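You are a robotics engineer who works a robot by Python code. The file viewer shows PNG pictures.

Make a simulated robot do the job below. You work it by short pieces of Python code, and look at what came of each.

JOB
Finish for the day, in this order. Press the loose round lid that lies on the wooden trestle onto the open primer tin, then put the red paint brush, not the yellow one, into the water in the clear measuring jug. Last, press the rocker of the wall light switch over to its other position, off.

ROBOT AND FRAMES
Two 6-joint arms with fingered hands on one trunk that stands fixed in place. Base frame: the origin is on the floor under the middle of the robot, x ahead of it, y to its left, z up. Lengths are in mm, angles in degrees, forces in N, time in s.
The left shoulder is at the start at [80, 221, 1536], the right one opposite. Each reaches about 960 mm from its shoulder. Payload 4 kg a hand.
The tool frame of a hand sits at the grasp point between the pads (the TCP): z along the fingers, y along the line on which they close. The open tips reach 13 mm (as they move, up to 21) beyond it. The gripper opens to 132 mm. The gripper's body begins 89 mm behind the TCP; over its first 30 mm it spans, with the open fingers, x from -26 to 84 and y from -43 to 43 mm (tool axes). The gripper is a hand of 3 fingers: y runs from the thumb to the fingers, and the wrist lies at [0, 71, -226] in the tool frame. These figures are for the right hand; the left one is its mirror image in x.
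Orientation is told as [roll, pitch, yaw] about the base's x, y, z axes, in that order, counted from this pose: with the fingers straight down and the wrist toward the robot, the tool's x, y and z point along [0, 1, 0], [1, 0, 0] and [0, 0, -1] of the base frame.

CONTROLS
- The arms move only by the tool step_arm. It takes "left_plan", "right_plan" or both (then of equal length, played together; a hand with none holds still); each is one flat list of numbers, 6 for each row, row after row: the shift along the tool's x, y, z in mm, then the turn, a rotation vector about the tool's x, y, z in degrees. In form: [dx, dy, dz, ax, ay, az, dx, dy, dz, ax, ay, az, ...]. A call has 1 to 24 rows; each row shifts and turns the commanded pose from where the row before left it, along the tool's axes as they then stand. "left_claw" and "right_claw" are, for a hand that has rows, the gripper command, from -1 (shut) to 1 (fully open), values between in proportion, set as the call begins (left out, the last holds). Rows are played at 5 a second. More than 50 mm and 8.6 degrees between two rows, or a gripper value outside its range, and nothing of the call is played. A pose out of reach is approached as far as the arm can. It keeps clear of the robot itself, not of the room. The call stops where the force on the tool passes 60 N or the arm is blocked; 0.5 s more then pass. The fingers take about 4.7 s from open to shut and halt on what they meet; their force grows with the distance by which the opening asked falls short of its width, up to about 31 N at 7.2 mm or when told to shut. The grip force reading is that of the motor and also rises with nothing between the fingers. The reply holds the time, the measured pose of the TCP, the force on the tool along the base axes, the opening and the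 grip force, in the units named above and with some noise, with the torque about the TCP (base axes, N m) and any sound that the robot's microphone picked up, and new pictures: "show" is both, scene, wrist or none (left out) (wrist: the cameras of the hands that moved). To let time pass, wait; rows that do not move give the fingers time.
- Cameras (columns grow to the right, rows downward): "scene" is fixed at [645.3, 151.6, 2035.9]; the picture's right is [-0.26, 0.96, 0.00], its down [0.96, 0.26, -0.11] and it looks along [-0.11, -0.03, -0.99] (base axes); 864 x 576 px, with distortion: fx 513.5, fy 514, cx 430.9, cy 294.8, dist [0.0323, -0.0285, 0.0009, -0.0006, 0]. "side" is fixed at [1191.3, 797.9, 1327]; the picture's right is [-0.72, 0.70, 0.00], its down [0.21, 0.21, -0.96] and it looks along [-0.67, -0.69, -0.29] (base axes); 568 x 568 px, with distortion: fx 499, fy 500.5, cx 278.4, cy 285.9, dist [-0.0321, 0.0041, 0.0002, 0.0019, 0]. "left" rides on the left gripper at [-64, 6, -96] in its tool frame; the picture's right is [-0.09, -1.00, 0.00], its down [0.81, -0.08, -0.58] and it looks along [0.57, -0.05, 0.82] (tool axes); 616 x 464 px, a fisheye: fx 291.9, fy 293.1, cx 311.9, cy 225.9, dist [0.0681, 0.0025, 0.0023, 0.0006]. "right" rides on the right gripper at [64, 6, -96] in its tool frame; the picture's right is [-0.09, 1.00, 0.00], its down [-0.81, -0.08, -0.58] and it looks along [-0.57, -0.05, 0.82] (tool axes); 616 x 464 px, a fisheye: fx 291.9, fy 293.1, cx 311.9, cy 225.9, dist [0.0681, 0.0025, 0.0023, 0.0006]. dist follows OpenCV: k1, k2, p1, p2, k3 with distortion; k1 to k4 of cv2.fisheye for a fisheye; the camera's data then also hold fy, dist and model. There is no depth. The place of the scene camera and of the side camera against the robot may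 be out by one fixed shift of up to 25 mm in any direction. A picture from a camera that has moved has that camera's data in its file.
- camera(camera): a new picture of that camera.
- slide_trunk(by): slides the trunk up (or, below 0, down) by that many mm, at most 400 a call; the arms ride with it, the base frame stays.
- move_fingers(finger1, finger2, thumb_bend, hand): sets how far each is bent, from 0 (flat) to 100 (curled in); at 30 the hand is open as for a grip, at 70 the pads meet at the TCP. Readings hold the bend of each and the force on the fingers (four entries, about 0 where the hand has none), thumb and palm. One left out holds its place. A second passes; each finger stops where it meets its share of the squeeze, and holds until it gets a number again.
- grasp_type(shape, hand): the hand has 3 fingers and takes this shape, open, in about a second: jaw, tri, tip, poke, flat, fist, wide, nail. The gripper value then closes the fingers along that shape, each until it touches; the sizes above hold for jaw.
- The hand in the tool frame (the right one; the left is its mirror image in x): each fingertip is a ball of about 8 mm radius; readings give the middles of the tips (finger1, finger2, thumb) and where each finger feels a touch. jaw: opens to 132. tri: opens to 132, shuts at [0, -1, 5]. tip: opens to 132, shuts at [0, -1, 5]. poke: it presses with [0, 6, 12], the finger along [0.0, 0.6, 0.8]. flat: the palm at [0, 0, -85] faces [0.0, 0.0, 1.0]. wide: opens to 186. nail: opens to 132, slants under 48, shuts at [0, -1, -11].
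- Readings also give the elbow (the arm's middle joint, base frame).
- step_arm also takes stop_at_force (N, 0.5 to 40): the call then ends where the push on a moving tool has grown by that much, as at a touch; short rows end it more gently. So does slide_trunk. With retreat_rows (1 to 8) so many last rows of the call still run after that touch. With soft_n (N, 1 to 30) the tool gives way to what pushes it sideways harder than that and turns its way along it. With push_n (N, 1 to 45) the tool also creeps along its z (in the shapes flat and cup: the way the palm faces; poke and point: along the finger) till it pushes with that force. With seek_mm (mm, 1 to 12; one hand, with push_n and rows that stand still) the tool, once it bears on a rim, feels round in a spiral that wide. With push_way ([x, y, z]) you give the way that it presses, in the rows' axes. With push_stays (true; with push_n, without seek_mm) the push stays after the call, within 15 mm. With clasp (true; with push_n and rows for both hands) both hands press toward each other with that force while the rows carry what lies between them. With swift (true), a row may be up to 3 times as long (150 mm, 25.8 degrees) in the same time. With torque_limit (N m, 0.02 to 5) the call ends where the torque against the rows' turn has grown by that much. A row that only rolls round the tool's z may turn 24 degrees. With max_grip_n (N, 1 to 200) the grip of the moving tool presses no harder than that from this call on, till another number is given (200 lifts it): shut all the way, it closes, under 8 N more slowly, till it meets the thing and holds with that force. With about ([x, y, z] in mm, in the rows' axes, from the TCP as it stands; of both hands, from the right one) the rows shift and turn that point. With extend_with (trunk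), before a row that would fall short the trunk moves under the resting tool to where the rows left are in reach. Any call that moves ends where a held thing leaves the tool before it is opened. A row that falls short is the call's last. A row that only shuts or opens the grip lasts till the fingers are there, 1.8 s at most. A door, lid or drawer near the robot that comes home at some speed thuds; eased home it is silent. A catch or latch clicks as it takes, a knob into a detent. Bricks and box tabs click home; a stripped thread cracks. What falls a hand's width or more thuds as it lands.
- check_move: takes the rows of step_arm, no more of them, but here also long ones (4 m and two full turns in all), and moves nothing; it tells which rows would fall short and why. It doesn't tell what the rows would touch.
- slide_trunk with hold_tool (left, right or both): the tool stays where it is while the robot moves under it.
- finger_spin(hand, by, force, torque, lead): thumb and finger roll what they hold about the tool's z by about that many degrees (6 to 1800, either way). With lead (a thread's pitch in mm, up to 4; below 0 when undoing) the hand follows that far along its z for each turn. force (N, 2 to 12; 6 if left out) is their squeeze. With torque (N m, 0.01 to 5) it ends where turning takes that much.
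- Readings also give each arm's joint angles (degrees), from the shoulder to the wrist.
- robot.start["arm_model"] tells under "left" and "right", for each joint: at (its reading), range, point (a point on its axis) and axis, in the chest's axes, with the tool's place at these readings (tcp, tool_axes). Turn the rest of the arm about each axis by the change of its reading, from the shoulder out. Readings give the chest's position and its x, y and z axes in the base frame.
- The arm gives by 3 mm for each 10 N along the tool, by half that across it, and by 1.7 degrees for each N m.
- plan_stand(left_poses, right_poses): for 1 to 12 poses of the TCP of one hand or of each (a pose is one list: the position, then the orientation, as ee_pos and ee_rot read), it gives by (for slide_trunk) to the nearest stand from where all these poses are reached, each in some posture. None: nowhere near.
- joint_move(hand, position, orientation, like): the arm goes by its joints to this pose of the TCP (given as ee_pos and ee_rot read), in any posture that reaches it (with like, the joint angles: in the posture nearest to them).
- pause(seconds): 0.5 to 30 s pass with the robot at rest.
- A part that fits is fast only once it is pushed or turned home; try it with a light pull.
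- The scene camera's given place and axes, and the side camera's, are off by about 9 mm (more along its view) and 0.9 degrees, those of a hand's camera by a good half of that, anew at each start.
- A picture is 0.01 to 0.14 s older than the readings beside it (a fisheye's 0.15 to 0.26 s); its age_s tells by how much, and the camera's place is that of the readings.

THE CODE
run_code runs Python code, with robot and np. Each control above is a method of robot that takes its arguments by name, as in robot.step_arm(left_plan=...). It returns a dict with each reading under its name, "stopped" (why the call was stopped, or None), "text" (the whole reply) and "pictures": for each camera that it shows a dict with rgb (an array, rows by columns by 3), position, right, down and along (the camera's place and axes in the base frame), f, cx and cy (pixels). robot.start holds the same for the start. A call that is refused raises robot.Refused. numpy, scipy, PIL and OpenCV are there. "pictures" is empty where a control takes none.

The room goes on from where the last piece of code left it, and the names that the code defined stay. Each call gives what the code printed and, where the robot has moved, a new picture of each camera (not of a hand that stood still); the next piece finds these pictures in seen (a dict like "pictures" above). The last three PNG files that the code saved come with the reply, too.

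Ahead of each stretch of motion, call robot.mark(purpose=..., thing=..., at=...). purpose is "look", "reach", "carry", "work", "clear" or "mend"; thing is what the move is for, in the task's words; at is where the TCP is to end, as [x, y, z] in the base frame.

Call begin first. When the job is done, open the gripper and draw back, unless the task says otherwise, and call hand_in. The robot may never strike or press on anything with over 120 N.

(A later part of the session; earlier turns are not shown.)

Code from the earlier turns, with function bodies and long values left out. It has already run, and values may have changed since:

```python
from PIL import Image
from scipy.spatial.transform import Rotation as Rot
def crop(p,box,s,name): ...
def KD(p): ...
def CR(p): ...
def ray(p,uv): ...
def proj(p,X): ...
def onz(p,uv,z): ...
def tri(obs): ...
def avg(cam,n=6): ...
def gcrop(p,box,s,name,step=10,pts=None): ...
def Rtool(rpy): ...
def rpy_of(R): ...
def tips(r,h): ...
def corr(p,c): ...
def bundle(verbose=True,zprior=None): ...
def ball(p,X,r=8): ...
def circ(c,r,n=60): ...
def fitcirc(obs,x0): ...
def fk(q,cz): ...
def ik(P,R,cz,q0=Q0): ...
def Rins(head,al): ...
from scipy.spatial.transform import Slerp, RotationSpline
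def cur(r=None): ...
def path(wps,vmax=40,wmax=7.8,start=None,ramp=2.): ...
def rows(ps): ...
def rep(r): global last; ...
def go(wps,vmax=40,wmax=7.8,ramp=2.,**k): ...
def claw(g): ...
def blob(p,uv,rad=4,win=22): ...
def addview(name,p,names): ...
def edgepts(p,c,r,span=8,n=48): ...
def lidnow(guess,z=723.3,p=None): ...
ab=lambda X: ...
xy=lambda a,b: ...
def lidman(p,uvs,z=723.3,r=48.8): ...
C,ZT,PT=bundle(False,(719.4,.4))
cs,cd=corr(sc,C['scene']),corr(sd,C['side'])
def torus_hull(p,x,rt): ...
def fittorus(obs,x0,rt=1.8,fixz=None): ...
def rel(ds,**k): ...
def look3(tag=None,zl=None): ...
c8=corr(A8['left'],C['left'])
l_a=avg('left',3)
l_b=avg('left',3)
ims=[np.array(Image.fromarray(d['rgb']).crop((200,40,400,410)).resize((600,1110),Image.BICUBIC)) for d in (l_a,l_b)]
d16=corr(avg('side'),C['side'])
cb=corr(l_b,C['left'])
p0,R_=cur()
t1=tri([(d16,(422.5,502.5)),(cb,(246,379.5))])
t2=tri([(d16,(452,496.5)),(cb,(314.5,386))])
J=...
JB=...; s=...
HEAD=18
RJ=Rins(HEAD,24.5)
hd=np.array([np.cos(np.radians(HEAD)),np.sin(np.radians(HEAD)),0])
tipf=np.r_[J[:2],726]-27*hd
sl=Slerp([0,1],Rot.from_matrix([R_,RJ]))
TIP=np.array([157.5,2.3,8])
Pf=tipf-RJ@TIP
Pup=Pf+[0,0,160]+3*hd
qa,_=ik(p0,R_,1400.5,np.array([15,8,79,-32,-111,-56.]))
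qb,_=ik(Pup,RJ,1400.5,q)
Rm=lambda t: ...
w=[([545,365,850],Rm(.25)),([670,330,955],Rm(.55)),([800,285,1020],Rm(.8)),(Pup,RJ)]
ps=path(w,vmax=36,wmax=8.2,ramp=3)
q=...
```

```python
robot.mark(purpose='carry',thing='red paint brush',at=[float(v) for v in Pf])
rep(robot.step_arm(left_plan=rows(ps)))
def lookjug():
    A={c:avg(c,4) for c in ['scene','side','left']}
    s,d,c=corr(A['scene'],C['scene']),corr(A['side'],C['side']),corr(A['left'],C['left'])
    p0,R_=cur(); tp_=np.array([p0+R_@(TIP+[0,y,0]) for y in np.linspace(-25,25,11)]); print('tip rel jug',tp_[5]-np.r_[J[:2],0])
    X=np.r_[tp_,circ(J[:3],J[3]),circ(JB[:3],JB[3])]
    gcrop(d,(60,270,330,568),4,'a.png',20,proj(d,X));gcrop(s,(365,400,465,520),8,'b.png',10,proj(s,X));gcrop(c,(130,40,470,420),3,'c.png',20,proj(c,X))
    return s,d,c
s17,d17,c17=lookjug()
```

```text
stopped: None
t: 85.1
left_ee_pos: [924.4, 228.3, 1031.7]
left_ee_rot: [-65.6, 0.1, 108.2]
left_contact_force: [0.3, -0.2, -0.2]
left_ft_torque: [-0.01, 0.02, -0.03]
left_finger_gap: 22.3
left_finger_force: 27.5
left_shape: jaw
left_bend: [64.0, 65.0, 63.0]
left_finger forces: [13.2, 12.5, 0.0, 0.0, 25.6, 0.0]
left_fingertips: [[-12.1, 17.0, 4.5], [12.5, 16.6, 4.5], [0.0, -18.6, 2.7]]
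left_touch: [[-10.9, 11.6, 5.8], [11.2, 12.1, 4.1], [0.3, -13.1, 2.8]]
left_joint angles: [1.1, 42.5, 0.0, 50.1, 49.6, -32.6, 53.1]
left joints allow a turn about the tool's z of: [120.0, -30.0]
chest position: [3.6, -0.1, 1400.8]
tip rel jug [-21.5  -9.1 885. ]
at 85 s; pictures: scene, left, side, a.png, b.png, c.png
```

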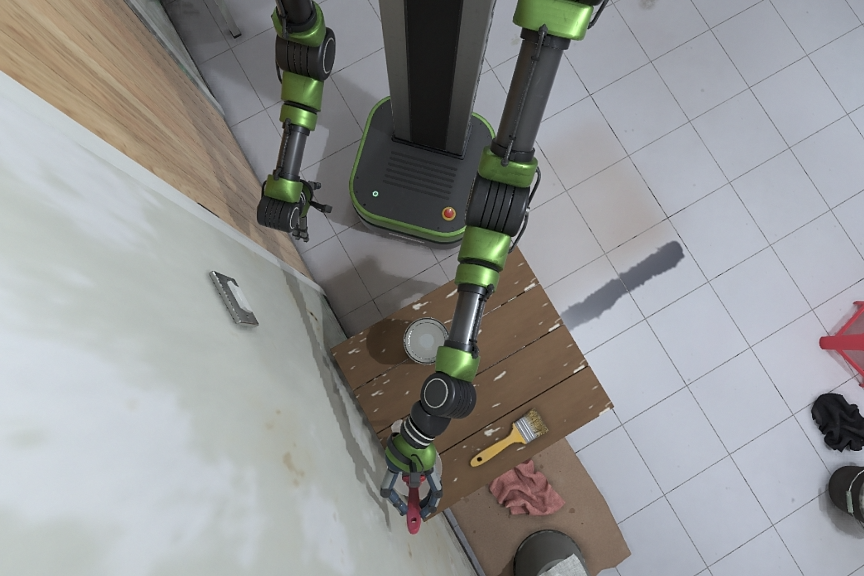

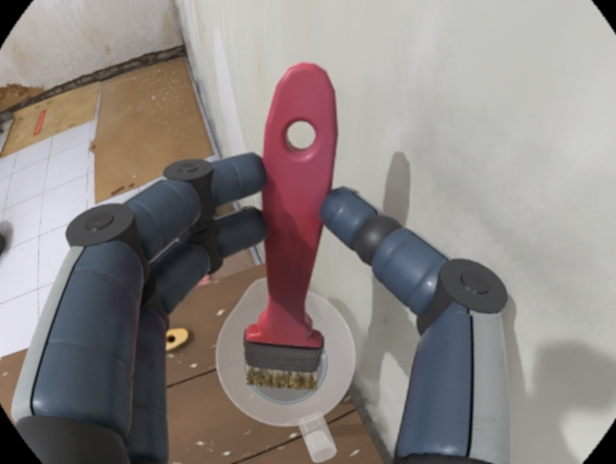

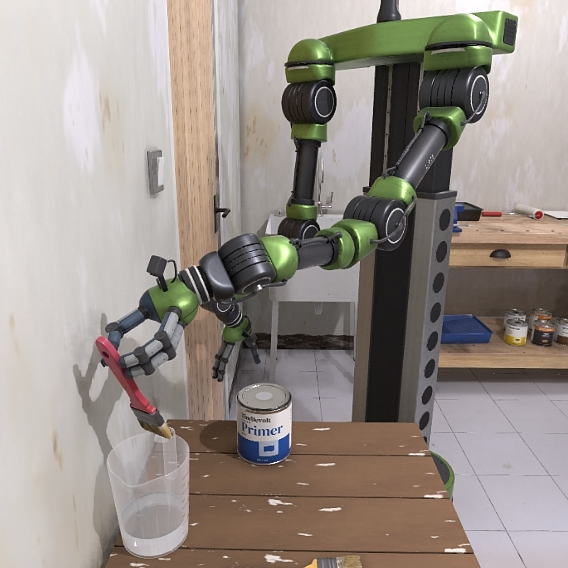

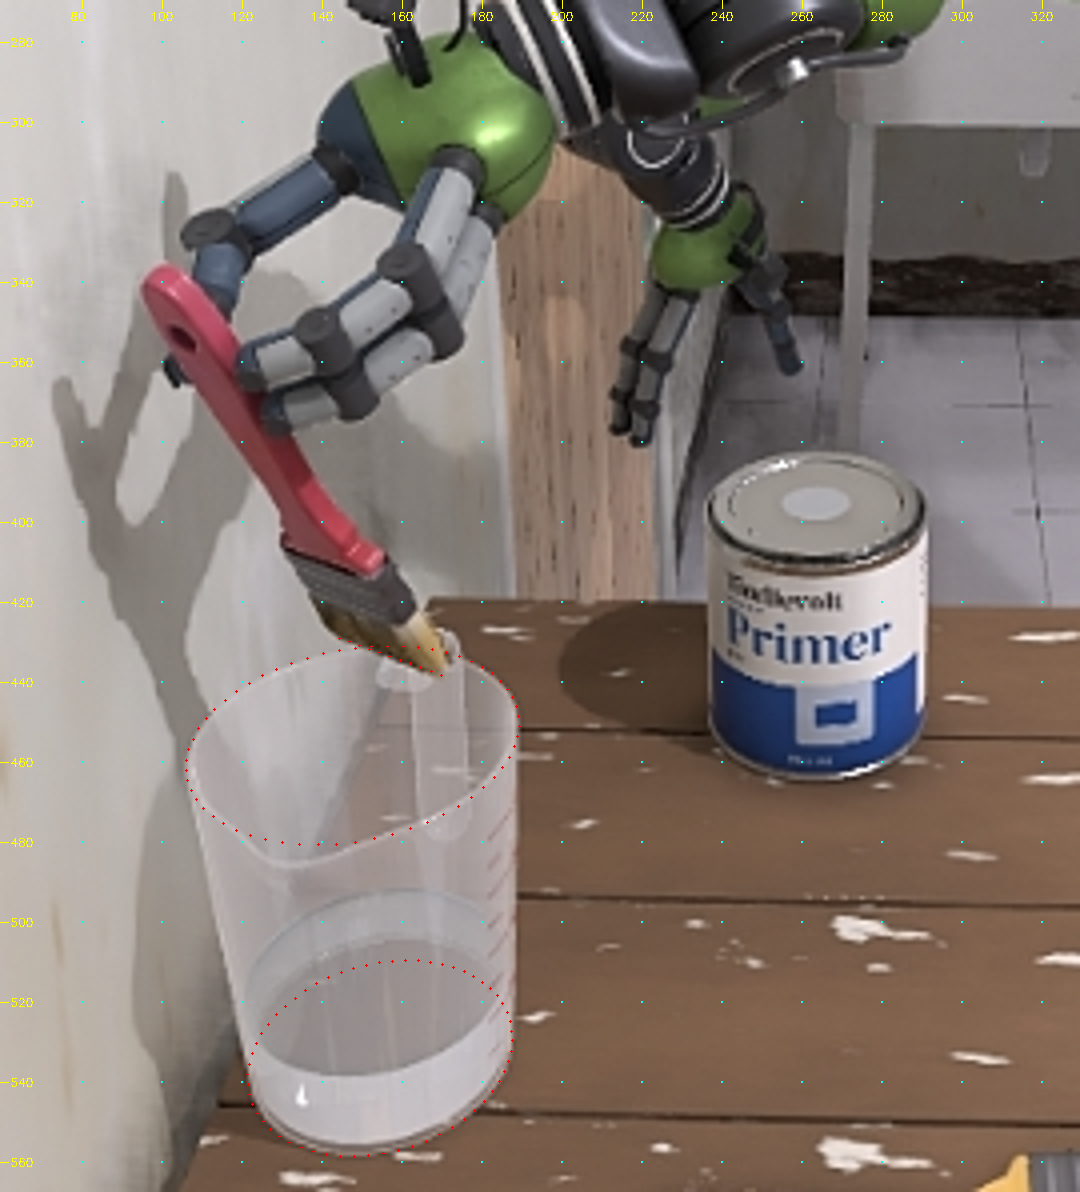

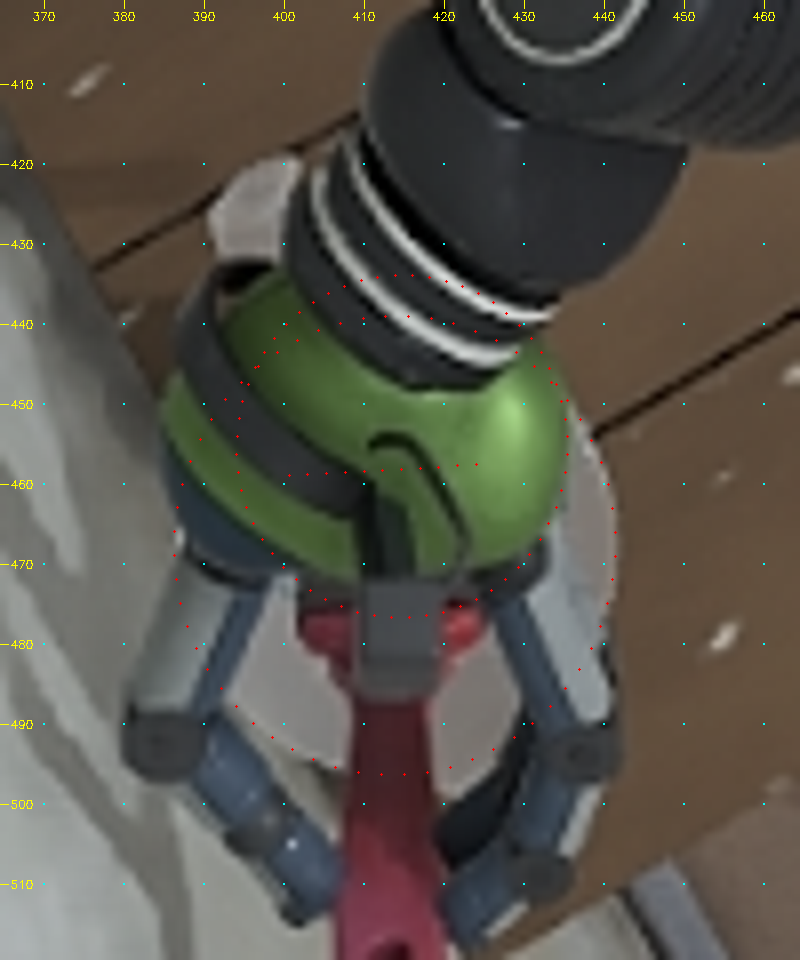

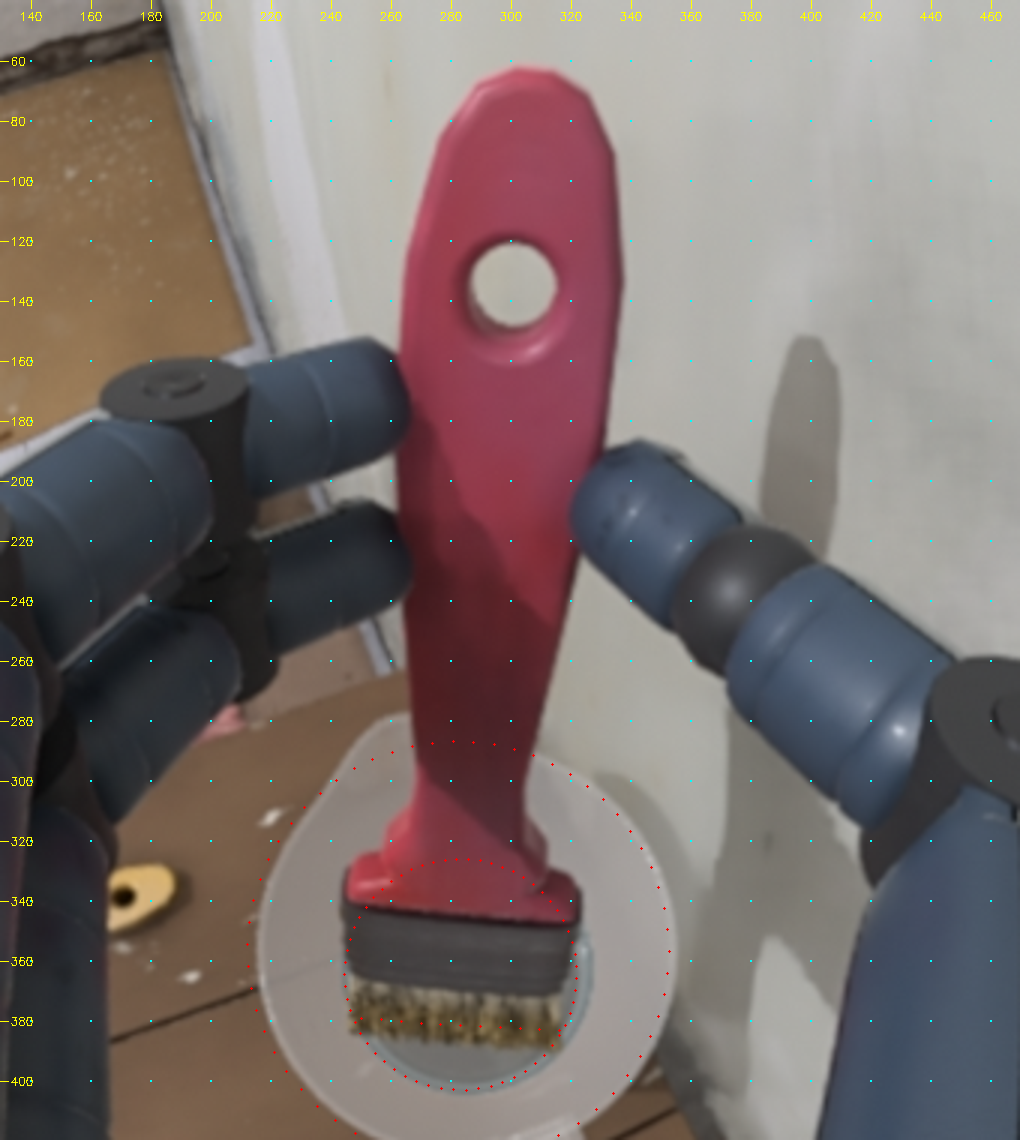

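```python
r=rep(robot.slide_trunk(by=-135)); print(r['right_ee_pos'],r['right_contact_force'])
TIP=np.array([157.5,2.3,4.5])
s18,d18,c18=lookjug()
```

```text
stopped: None
t: 87.3
left_ee_pos: [924.1, 230.1, 898.3]
left_ee_rot: [-65.6, 0.0, 108.1]
left_contact_force: [-0.9, 0.0, 0.0]
left_ft_torque: [-0.06, -0.01, 0.04]
left_finger_gap: 22.3
left_finger_force: 27.8
left_shape: jaw
left_bend: [64.0, 65.0, 63.0]
left_finger forces: [13.1, 12.3, 0.0, 0.0, 25.6, 0.1]
left_fingertips: [[-12.1, 17.0, 4.5], [12.5, 16.6, 4.5], [0.0, -18.6, 2.7]]
left_touch: [[-10.7, 12.5, 5.4], [11.4, 12.8, 3.1], [-0.7, -13.8, 2.6]]
left_joint angles: [1.1, 42.4, 0.0, 50.4, 49.3, -32.9, 53.3]
chest position: [5.2, 0.9, 1266.0]
[361.5, -220.9, 533.1] [0.5, -1.2, -0.3]
tip rel jug [-25.   -7.9 753. ]
at 87 s; pictures: scene, right, left, side, a.png, b.png, c.png
```

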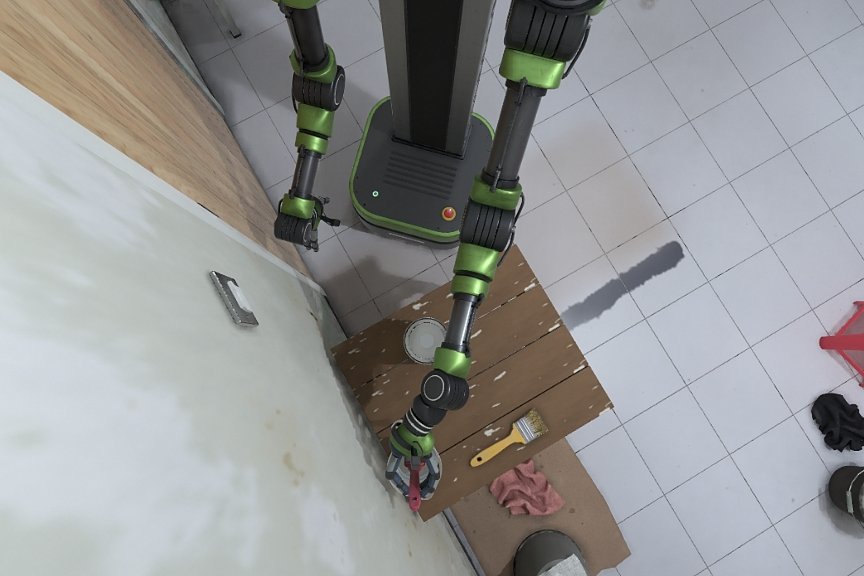

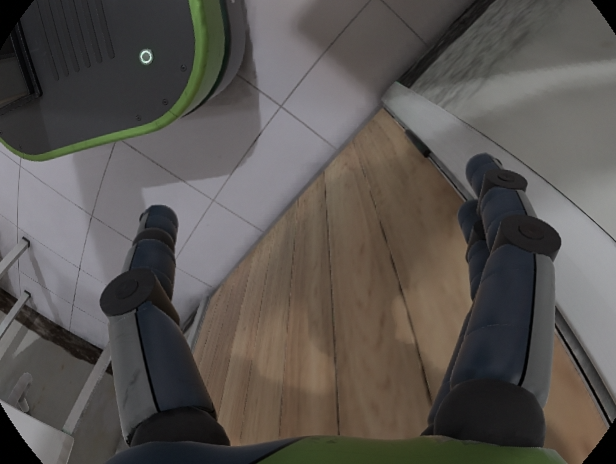

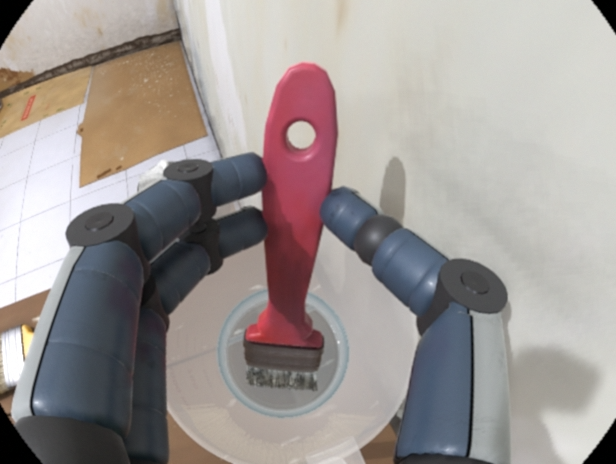

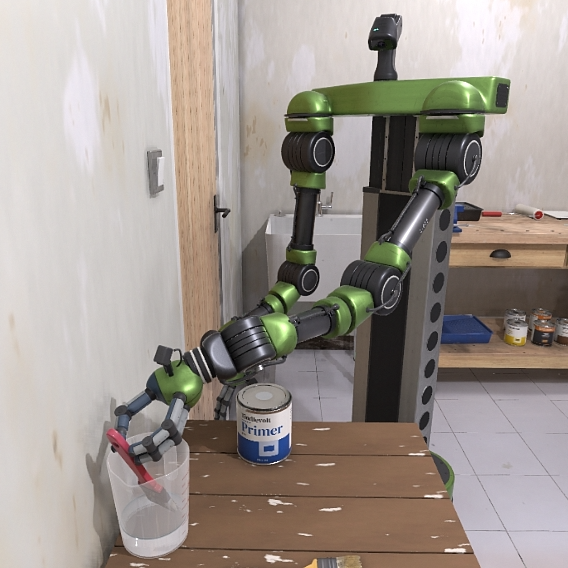

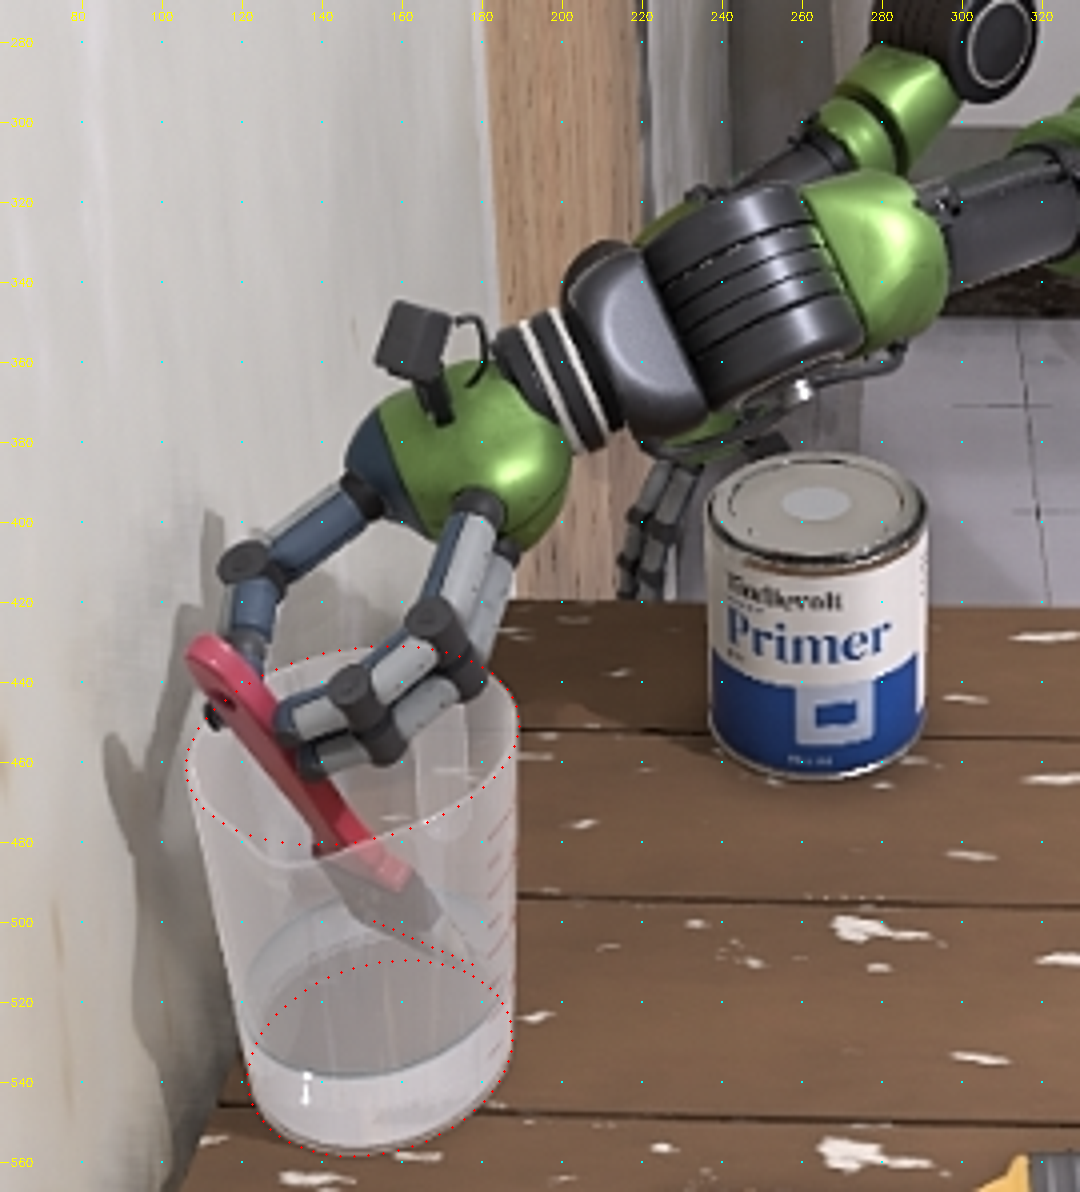

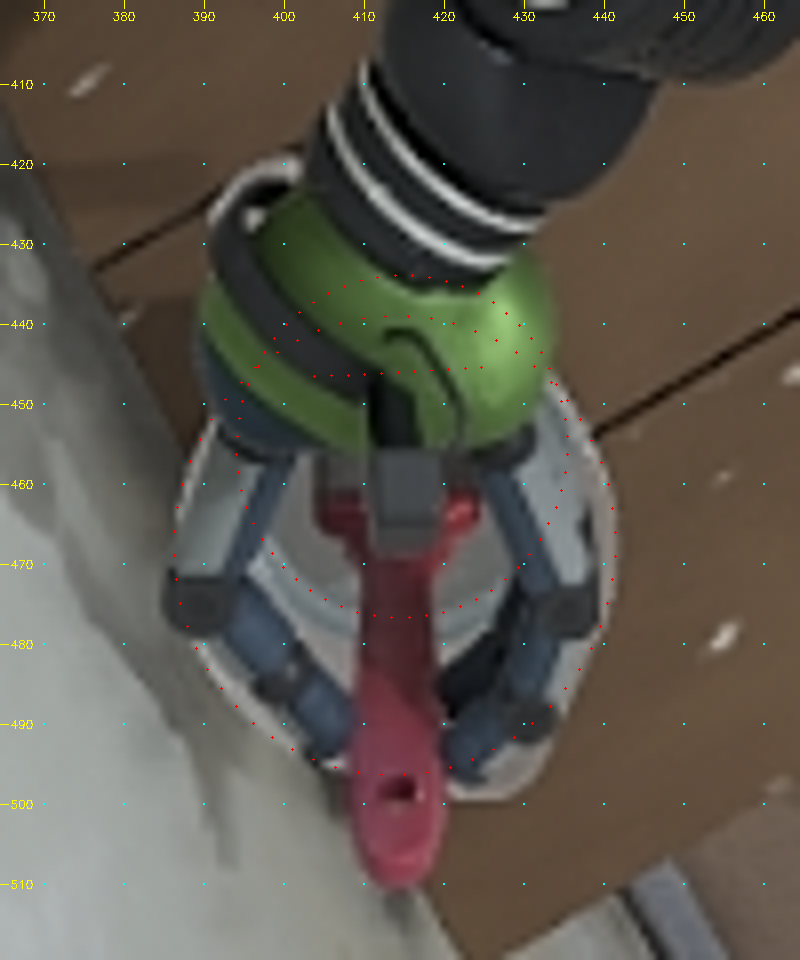

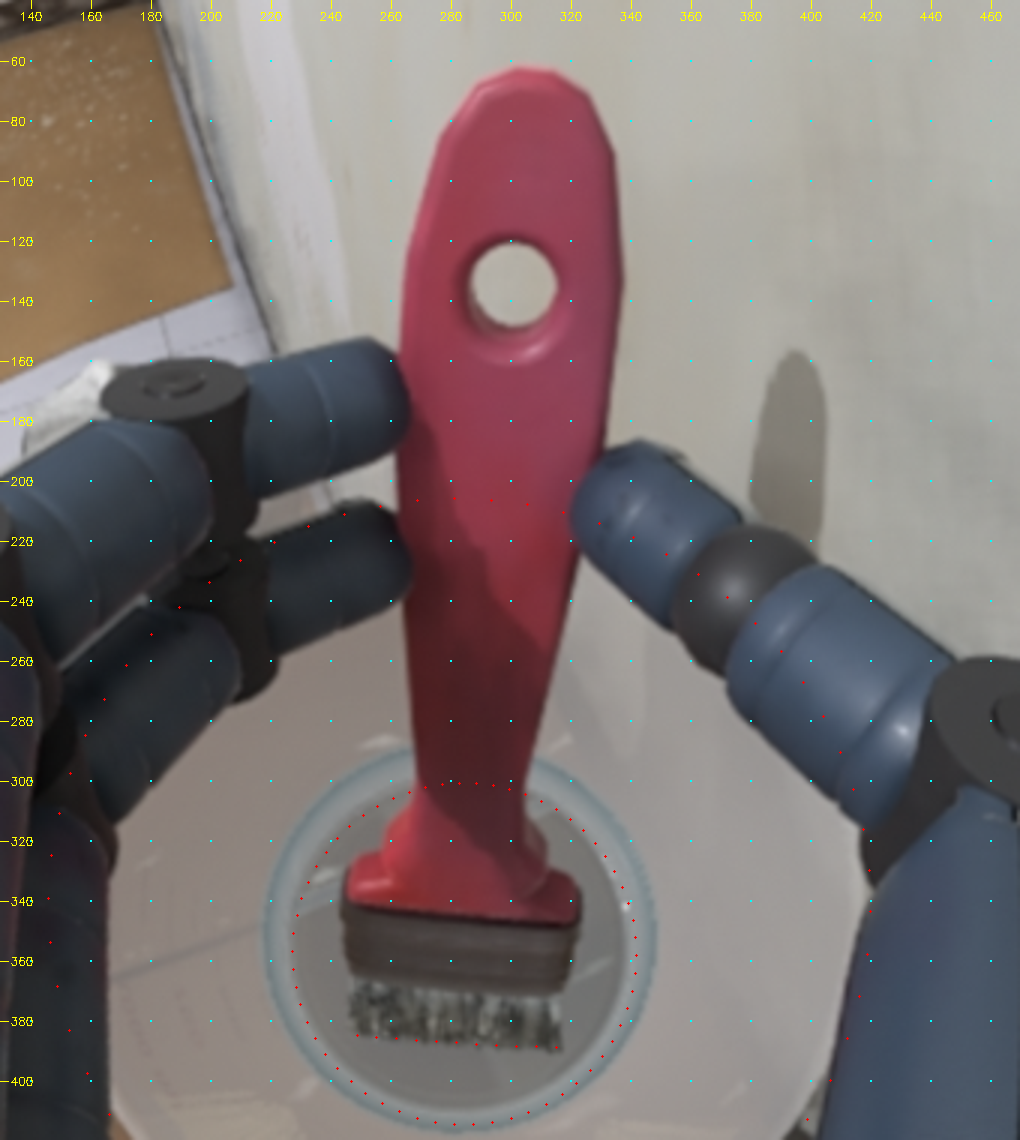

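```python
rel([[0,-.3,-5]]*3+[[0,0,-3]]+[[0,0,-1.5]]*10,stop_at_force=2)
s19,d19,c19=lookjug()
gcrop(d19,(80,380,230,568),6,'a.png',10,proj(d19,np.r_[circ(J[:3],J[3]),circ(JB[:3],JB[3])]))
```

```text
stopped: stopped in row 14 (left hand): the force on the tool changed by as much as was asked; the commanded pose now lies on the row's line, as far along as the tool got
t: 90.9
left_ee_pos: [924.9, 229.7, 866.9]
left_ee_rot: [-65.5, 0.0, 108.1]
left_contact_force: [0.8, 0.3, 0.9]
left_ft_torque: [-0.04, 0.04, 0.0]
left_finger_gap: 22.3
left_finger_force: 28.2
left_shape: jaw
left_bend: [65.0, 65.0, 63.0]
left_finger forces: [12.8, 13.5, 0.0, 0.1, 26.2, 0.1]
left_fingertips: [[-12.1, 17.0, 4.5], [11.3, 16.9, 4.3], [0.0, -18.6, 2.7]]
left_touch: [[-11.0, 12.5, 4.9], [11.2, 11.1, 4.4], [0.2, -13.2, 3.0]]
left_joint angles: [1.1, 43.6, 0.0, 42.8, 57.6, -29.1, 43.7]
left joints allow a turn about the tool's z of: [90.0, -20.0]
chest position: [5.0, 0.8, 1266.0]
stopped in row 14 (left hand): the force on the tool changed by as much as was asked; the commanded pose now lies on the row's line, as far along as the tool got
tip rel jug [-24.4  -8.4 721.7]
at 91 s; pictures: scene, left, side, b.png, c.png, a.png
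```

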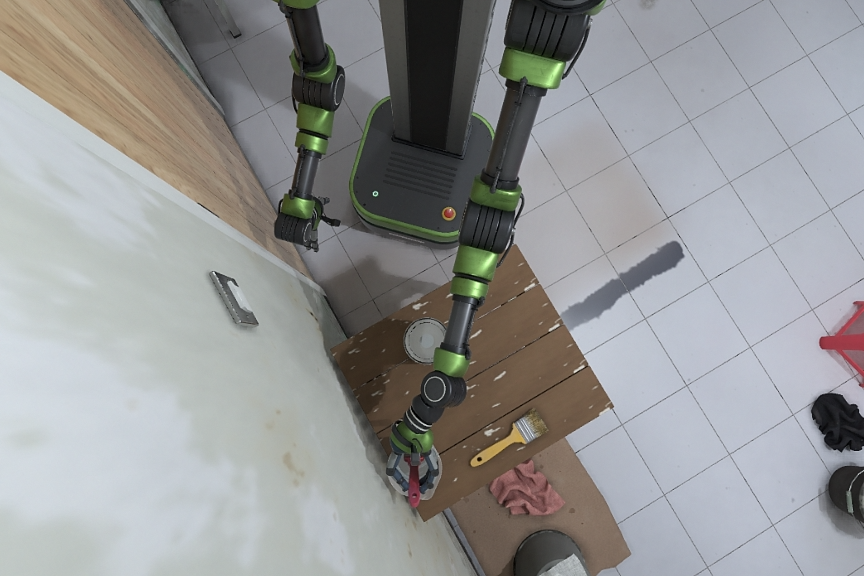

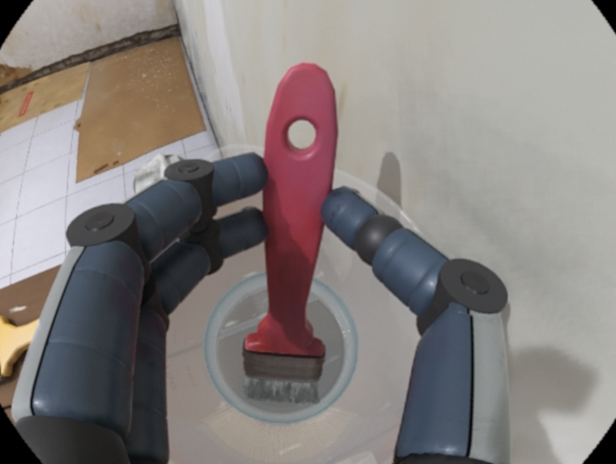

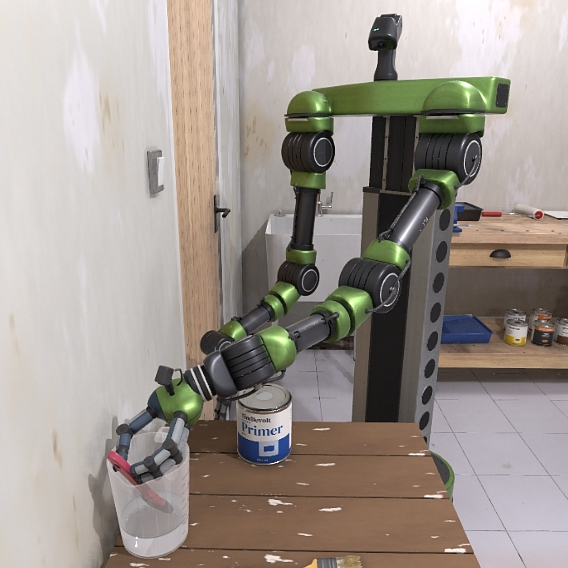

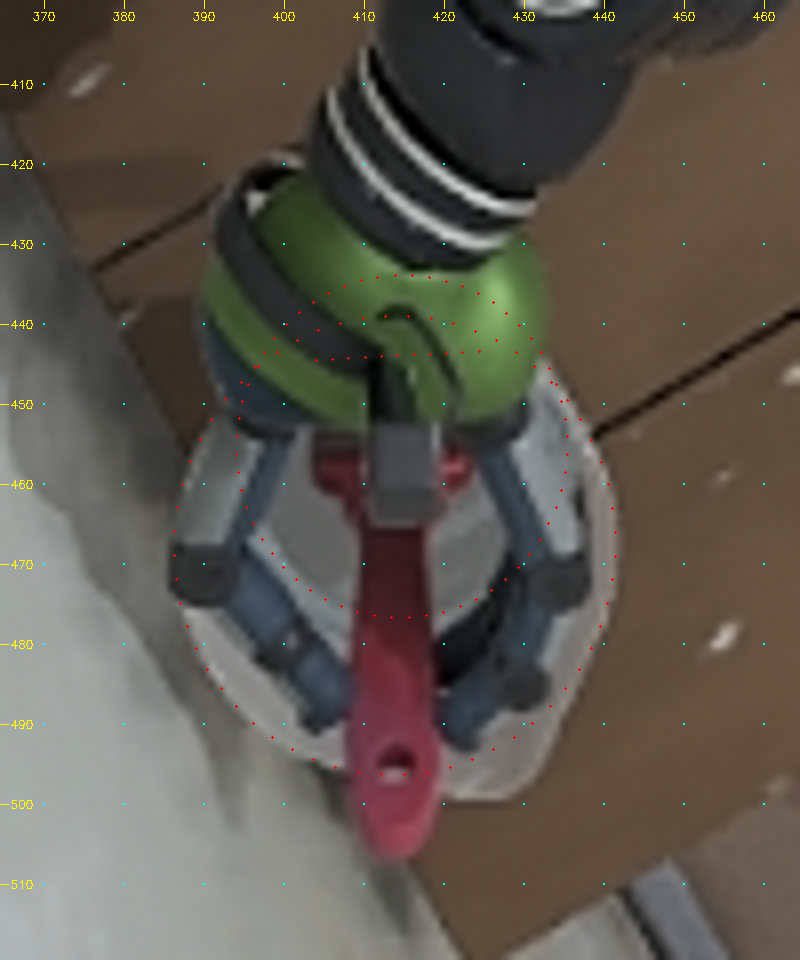

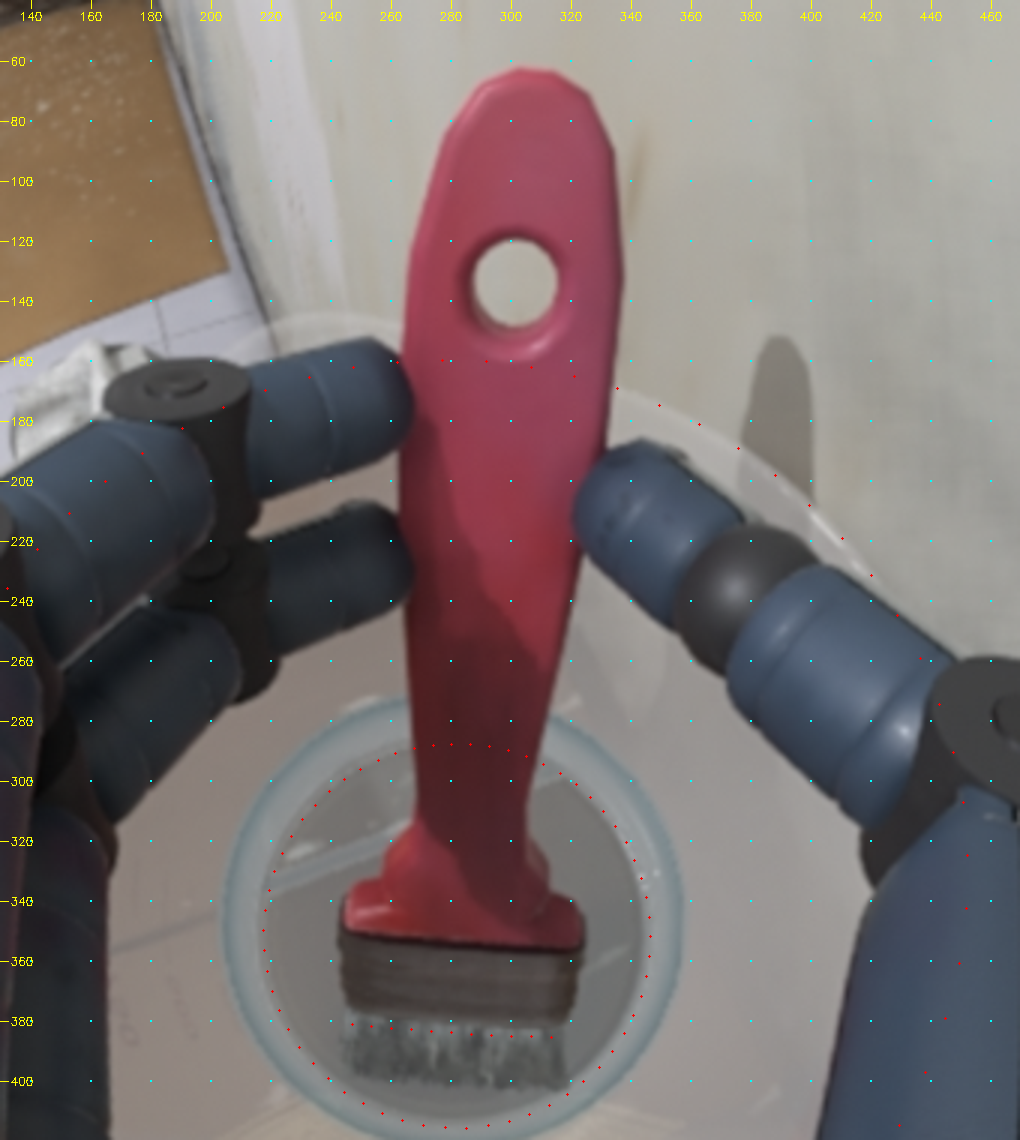

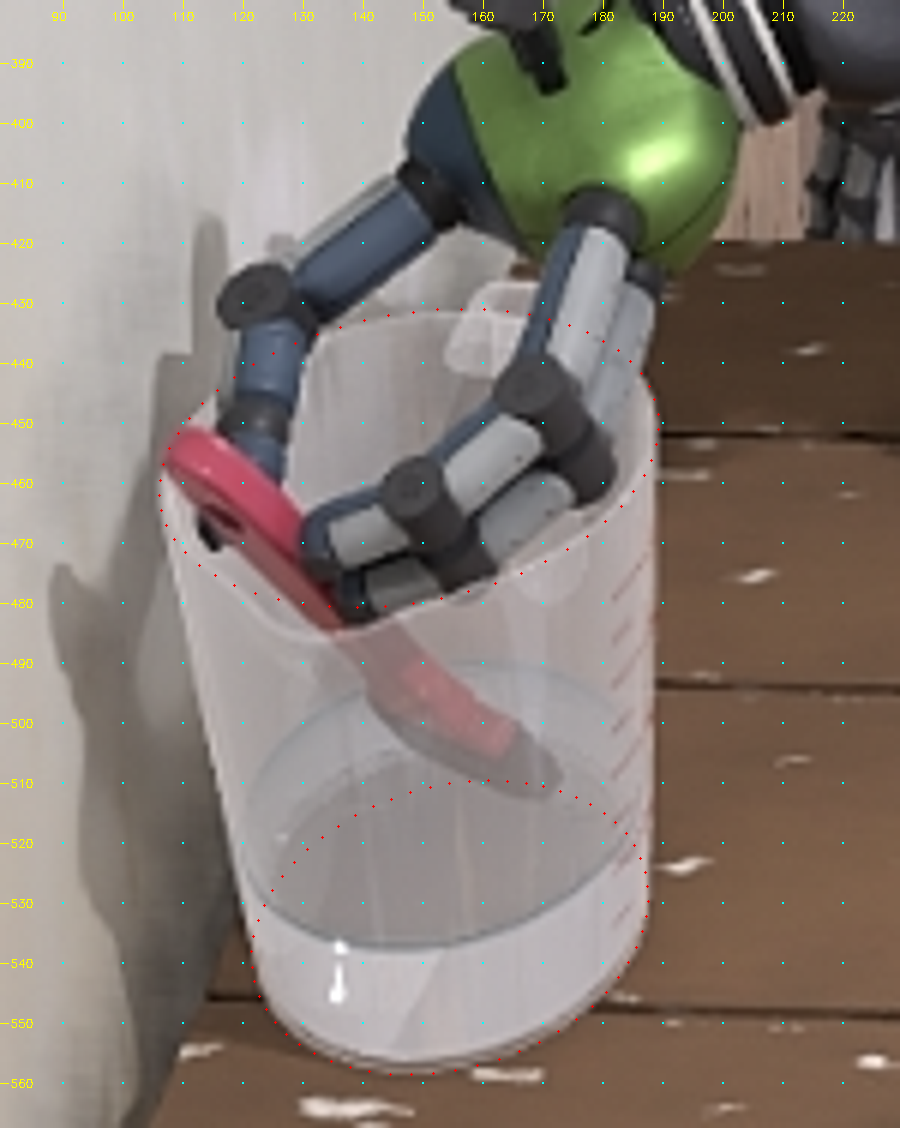

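```python
robot.mark(purpose='clear',thing='red paint brush',at=[880,218,950])
rel([[0,0,0],[0,0,1],[0,0,2]],left_claw=claw(33))
s20,d20,c20=lookjug()
gcrop(d20,(80,380,230,568),6,'a.png',10,proj(d20,np.r_[circ(J[:3],J[3]),circ(JB[:3],JB[3])]))
gcrop(avg('side',10),(135,138,180,203),16,'c.png',5)
gcrop(avg('scene',10),(200,262,268,335),14,'b.png',5)
```

```text
stopped: None
t: 93.4
left_ee_pos: [924.1, 228.2, 869.0]
left_ee_rot: [-65.6, 0.0, 108.1]
left_contact_force: [-0.2, -0.5, 0.6]
left_ft_torque: [0.01, -0.03, -0.01]
left_finger_gap: 32.3
left_finger_force: 0.1
left_shape: jaw
left_bend: [60.0, 61.0, 60.0]
left_finger forces: [0.0, 0.0, 0.0, 0.0, 0.0, 0.0]
left_fingertips: [[-12.5, 24.2, 4.7], [11.5, 23.6, 5.0], [-0.1, -24.7, 3.1]]
left_joint angles: [1.1, 43.3, 0.0, 43.8, 56.7, -29.5, 44.7]
left joints allow a turn about the tool's z of: [100.0, -20.0]
chest position: [5.1, 0.8, 1266.1]
tip rel jug [-25.   -9.8 723.7]
at 93 s; pictures: scene, left, side, a.png, c.png, b.png
```

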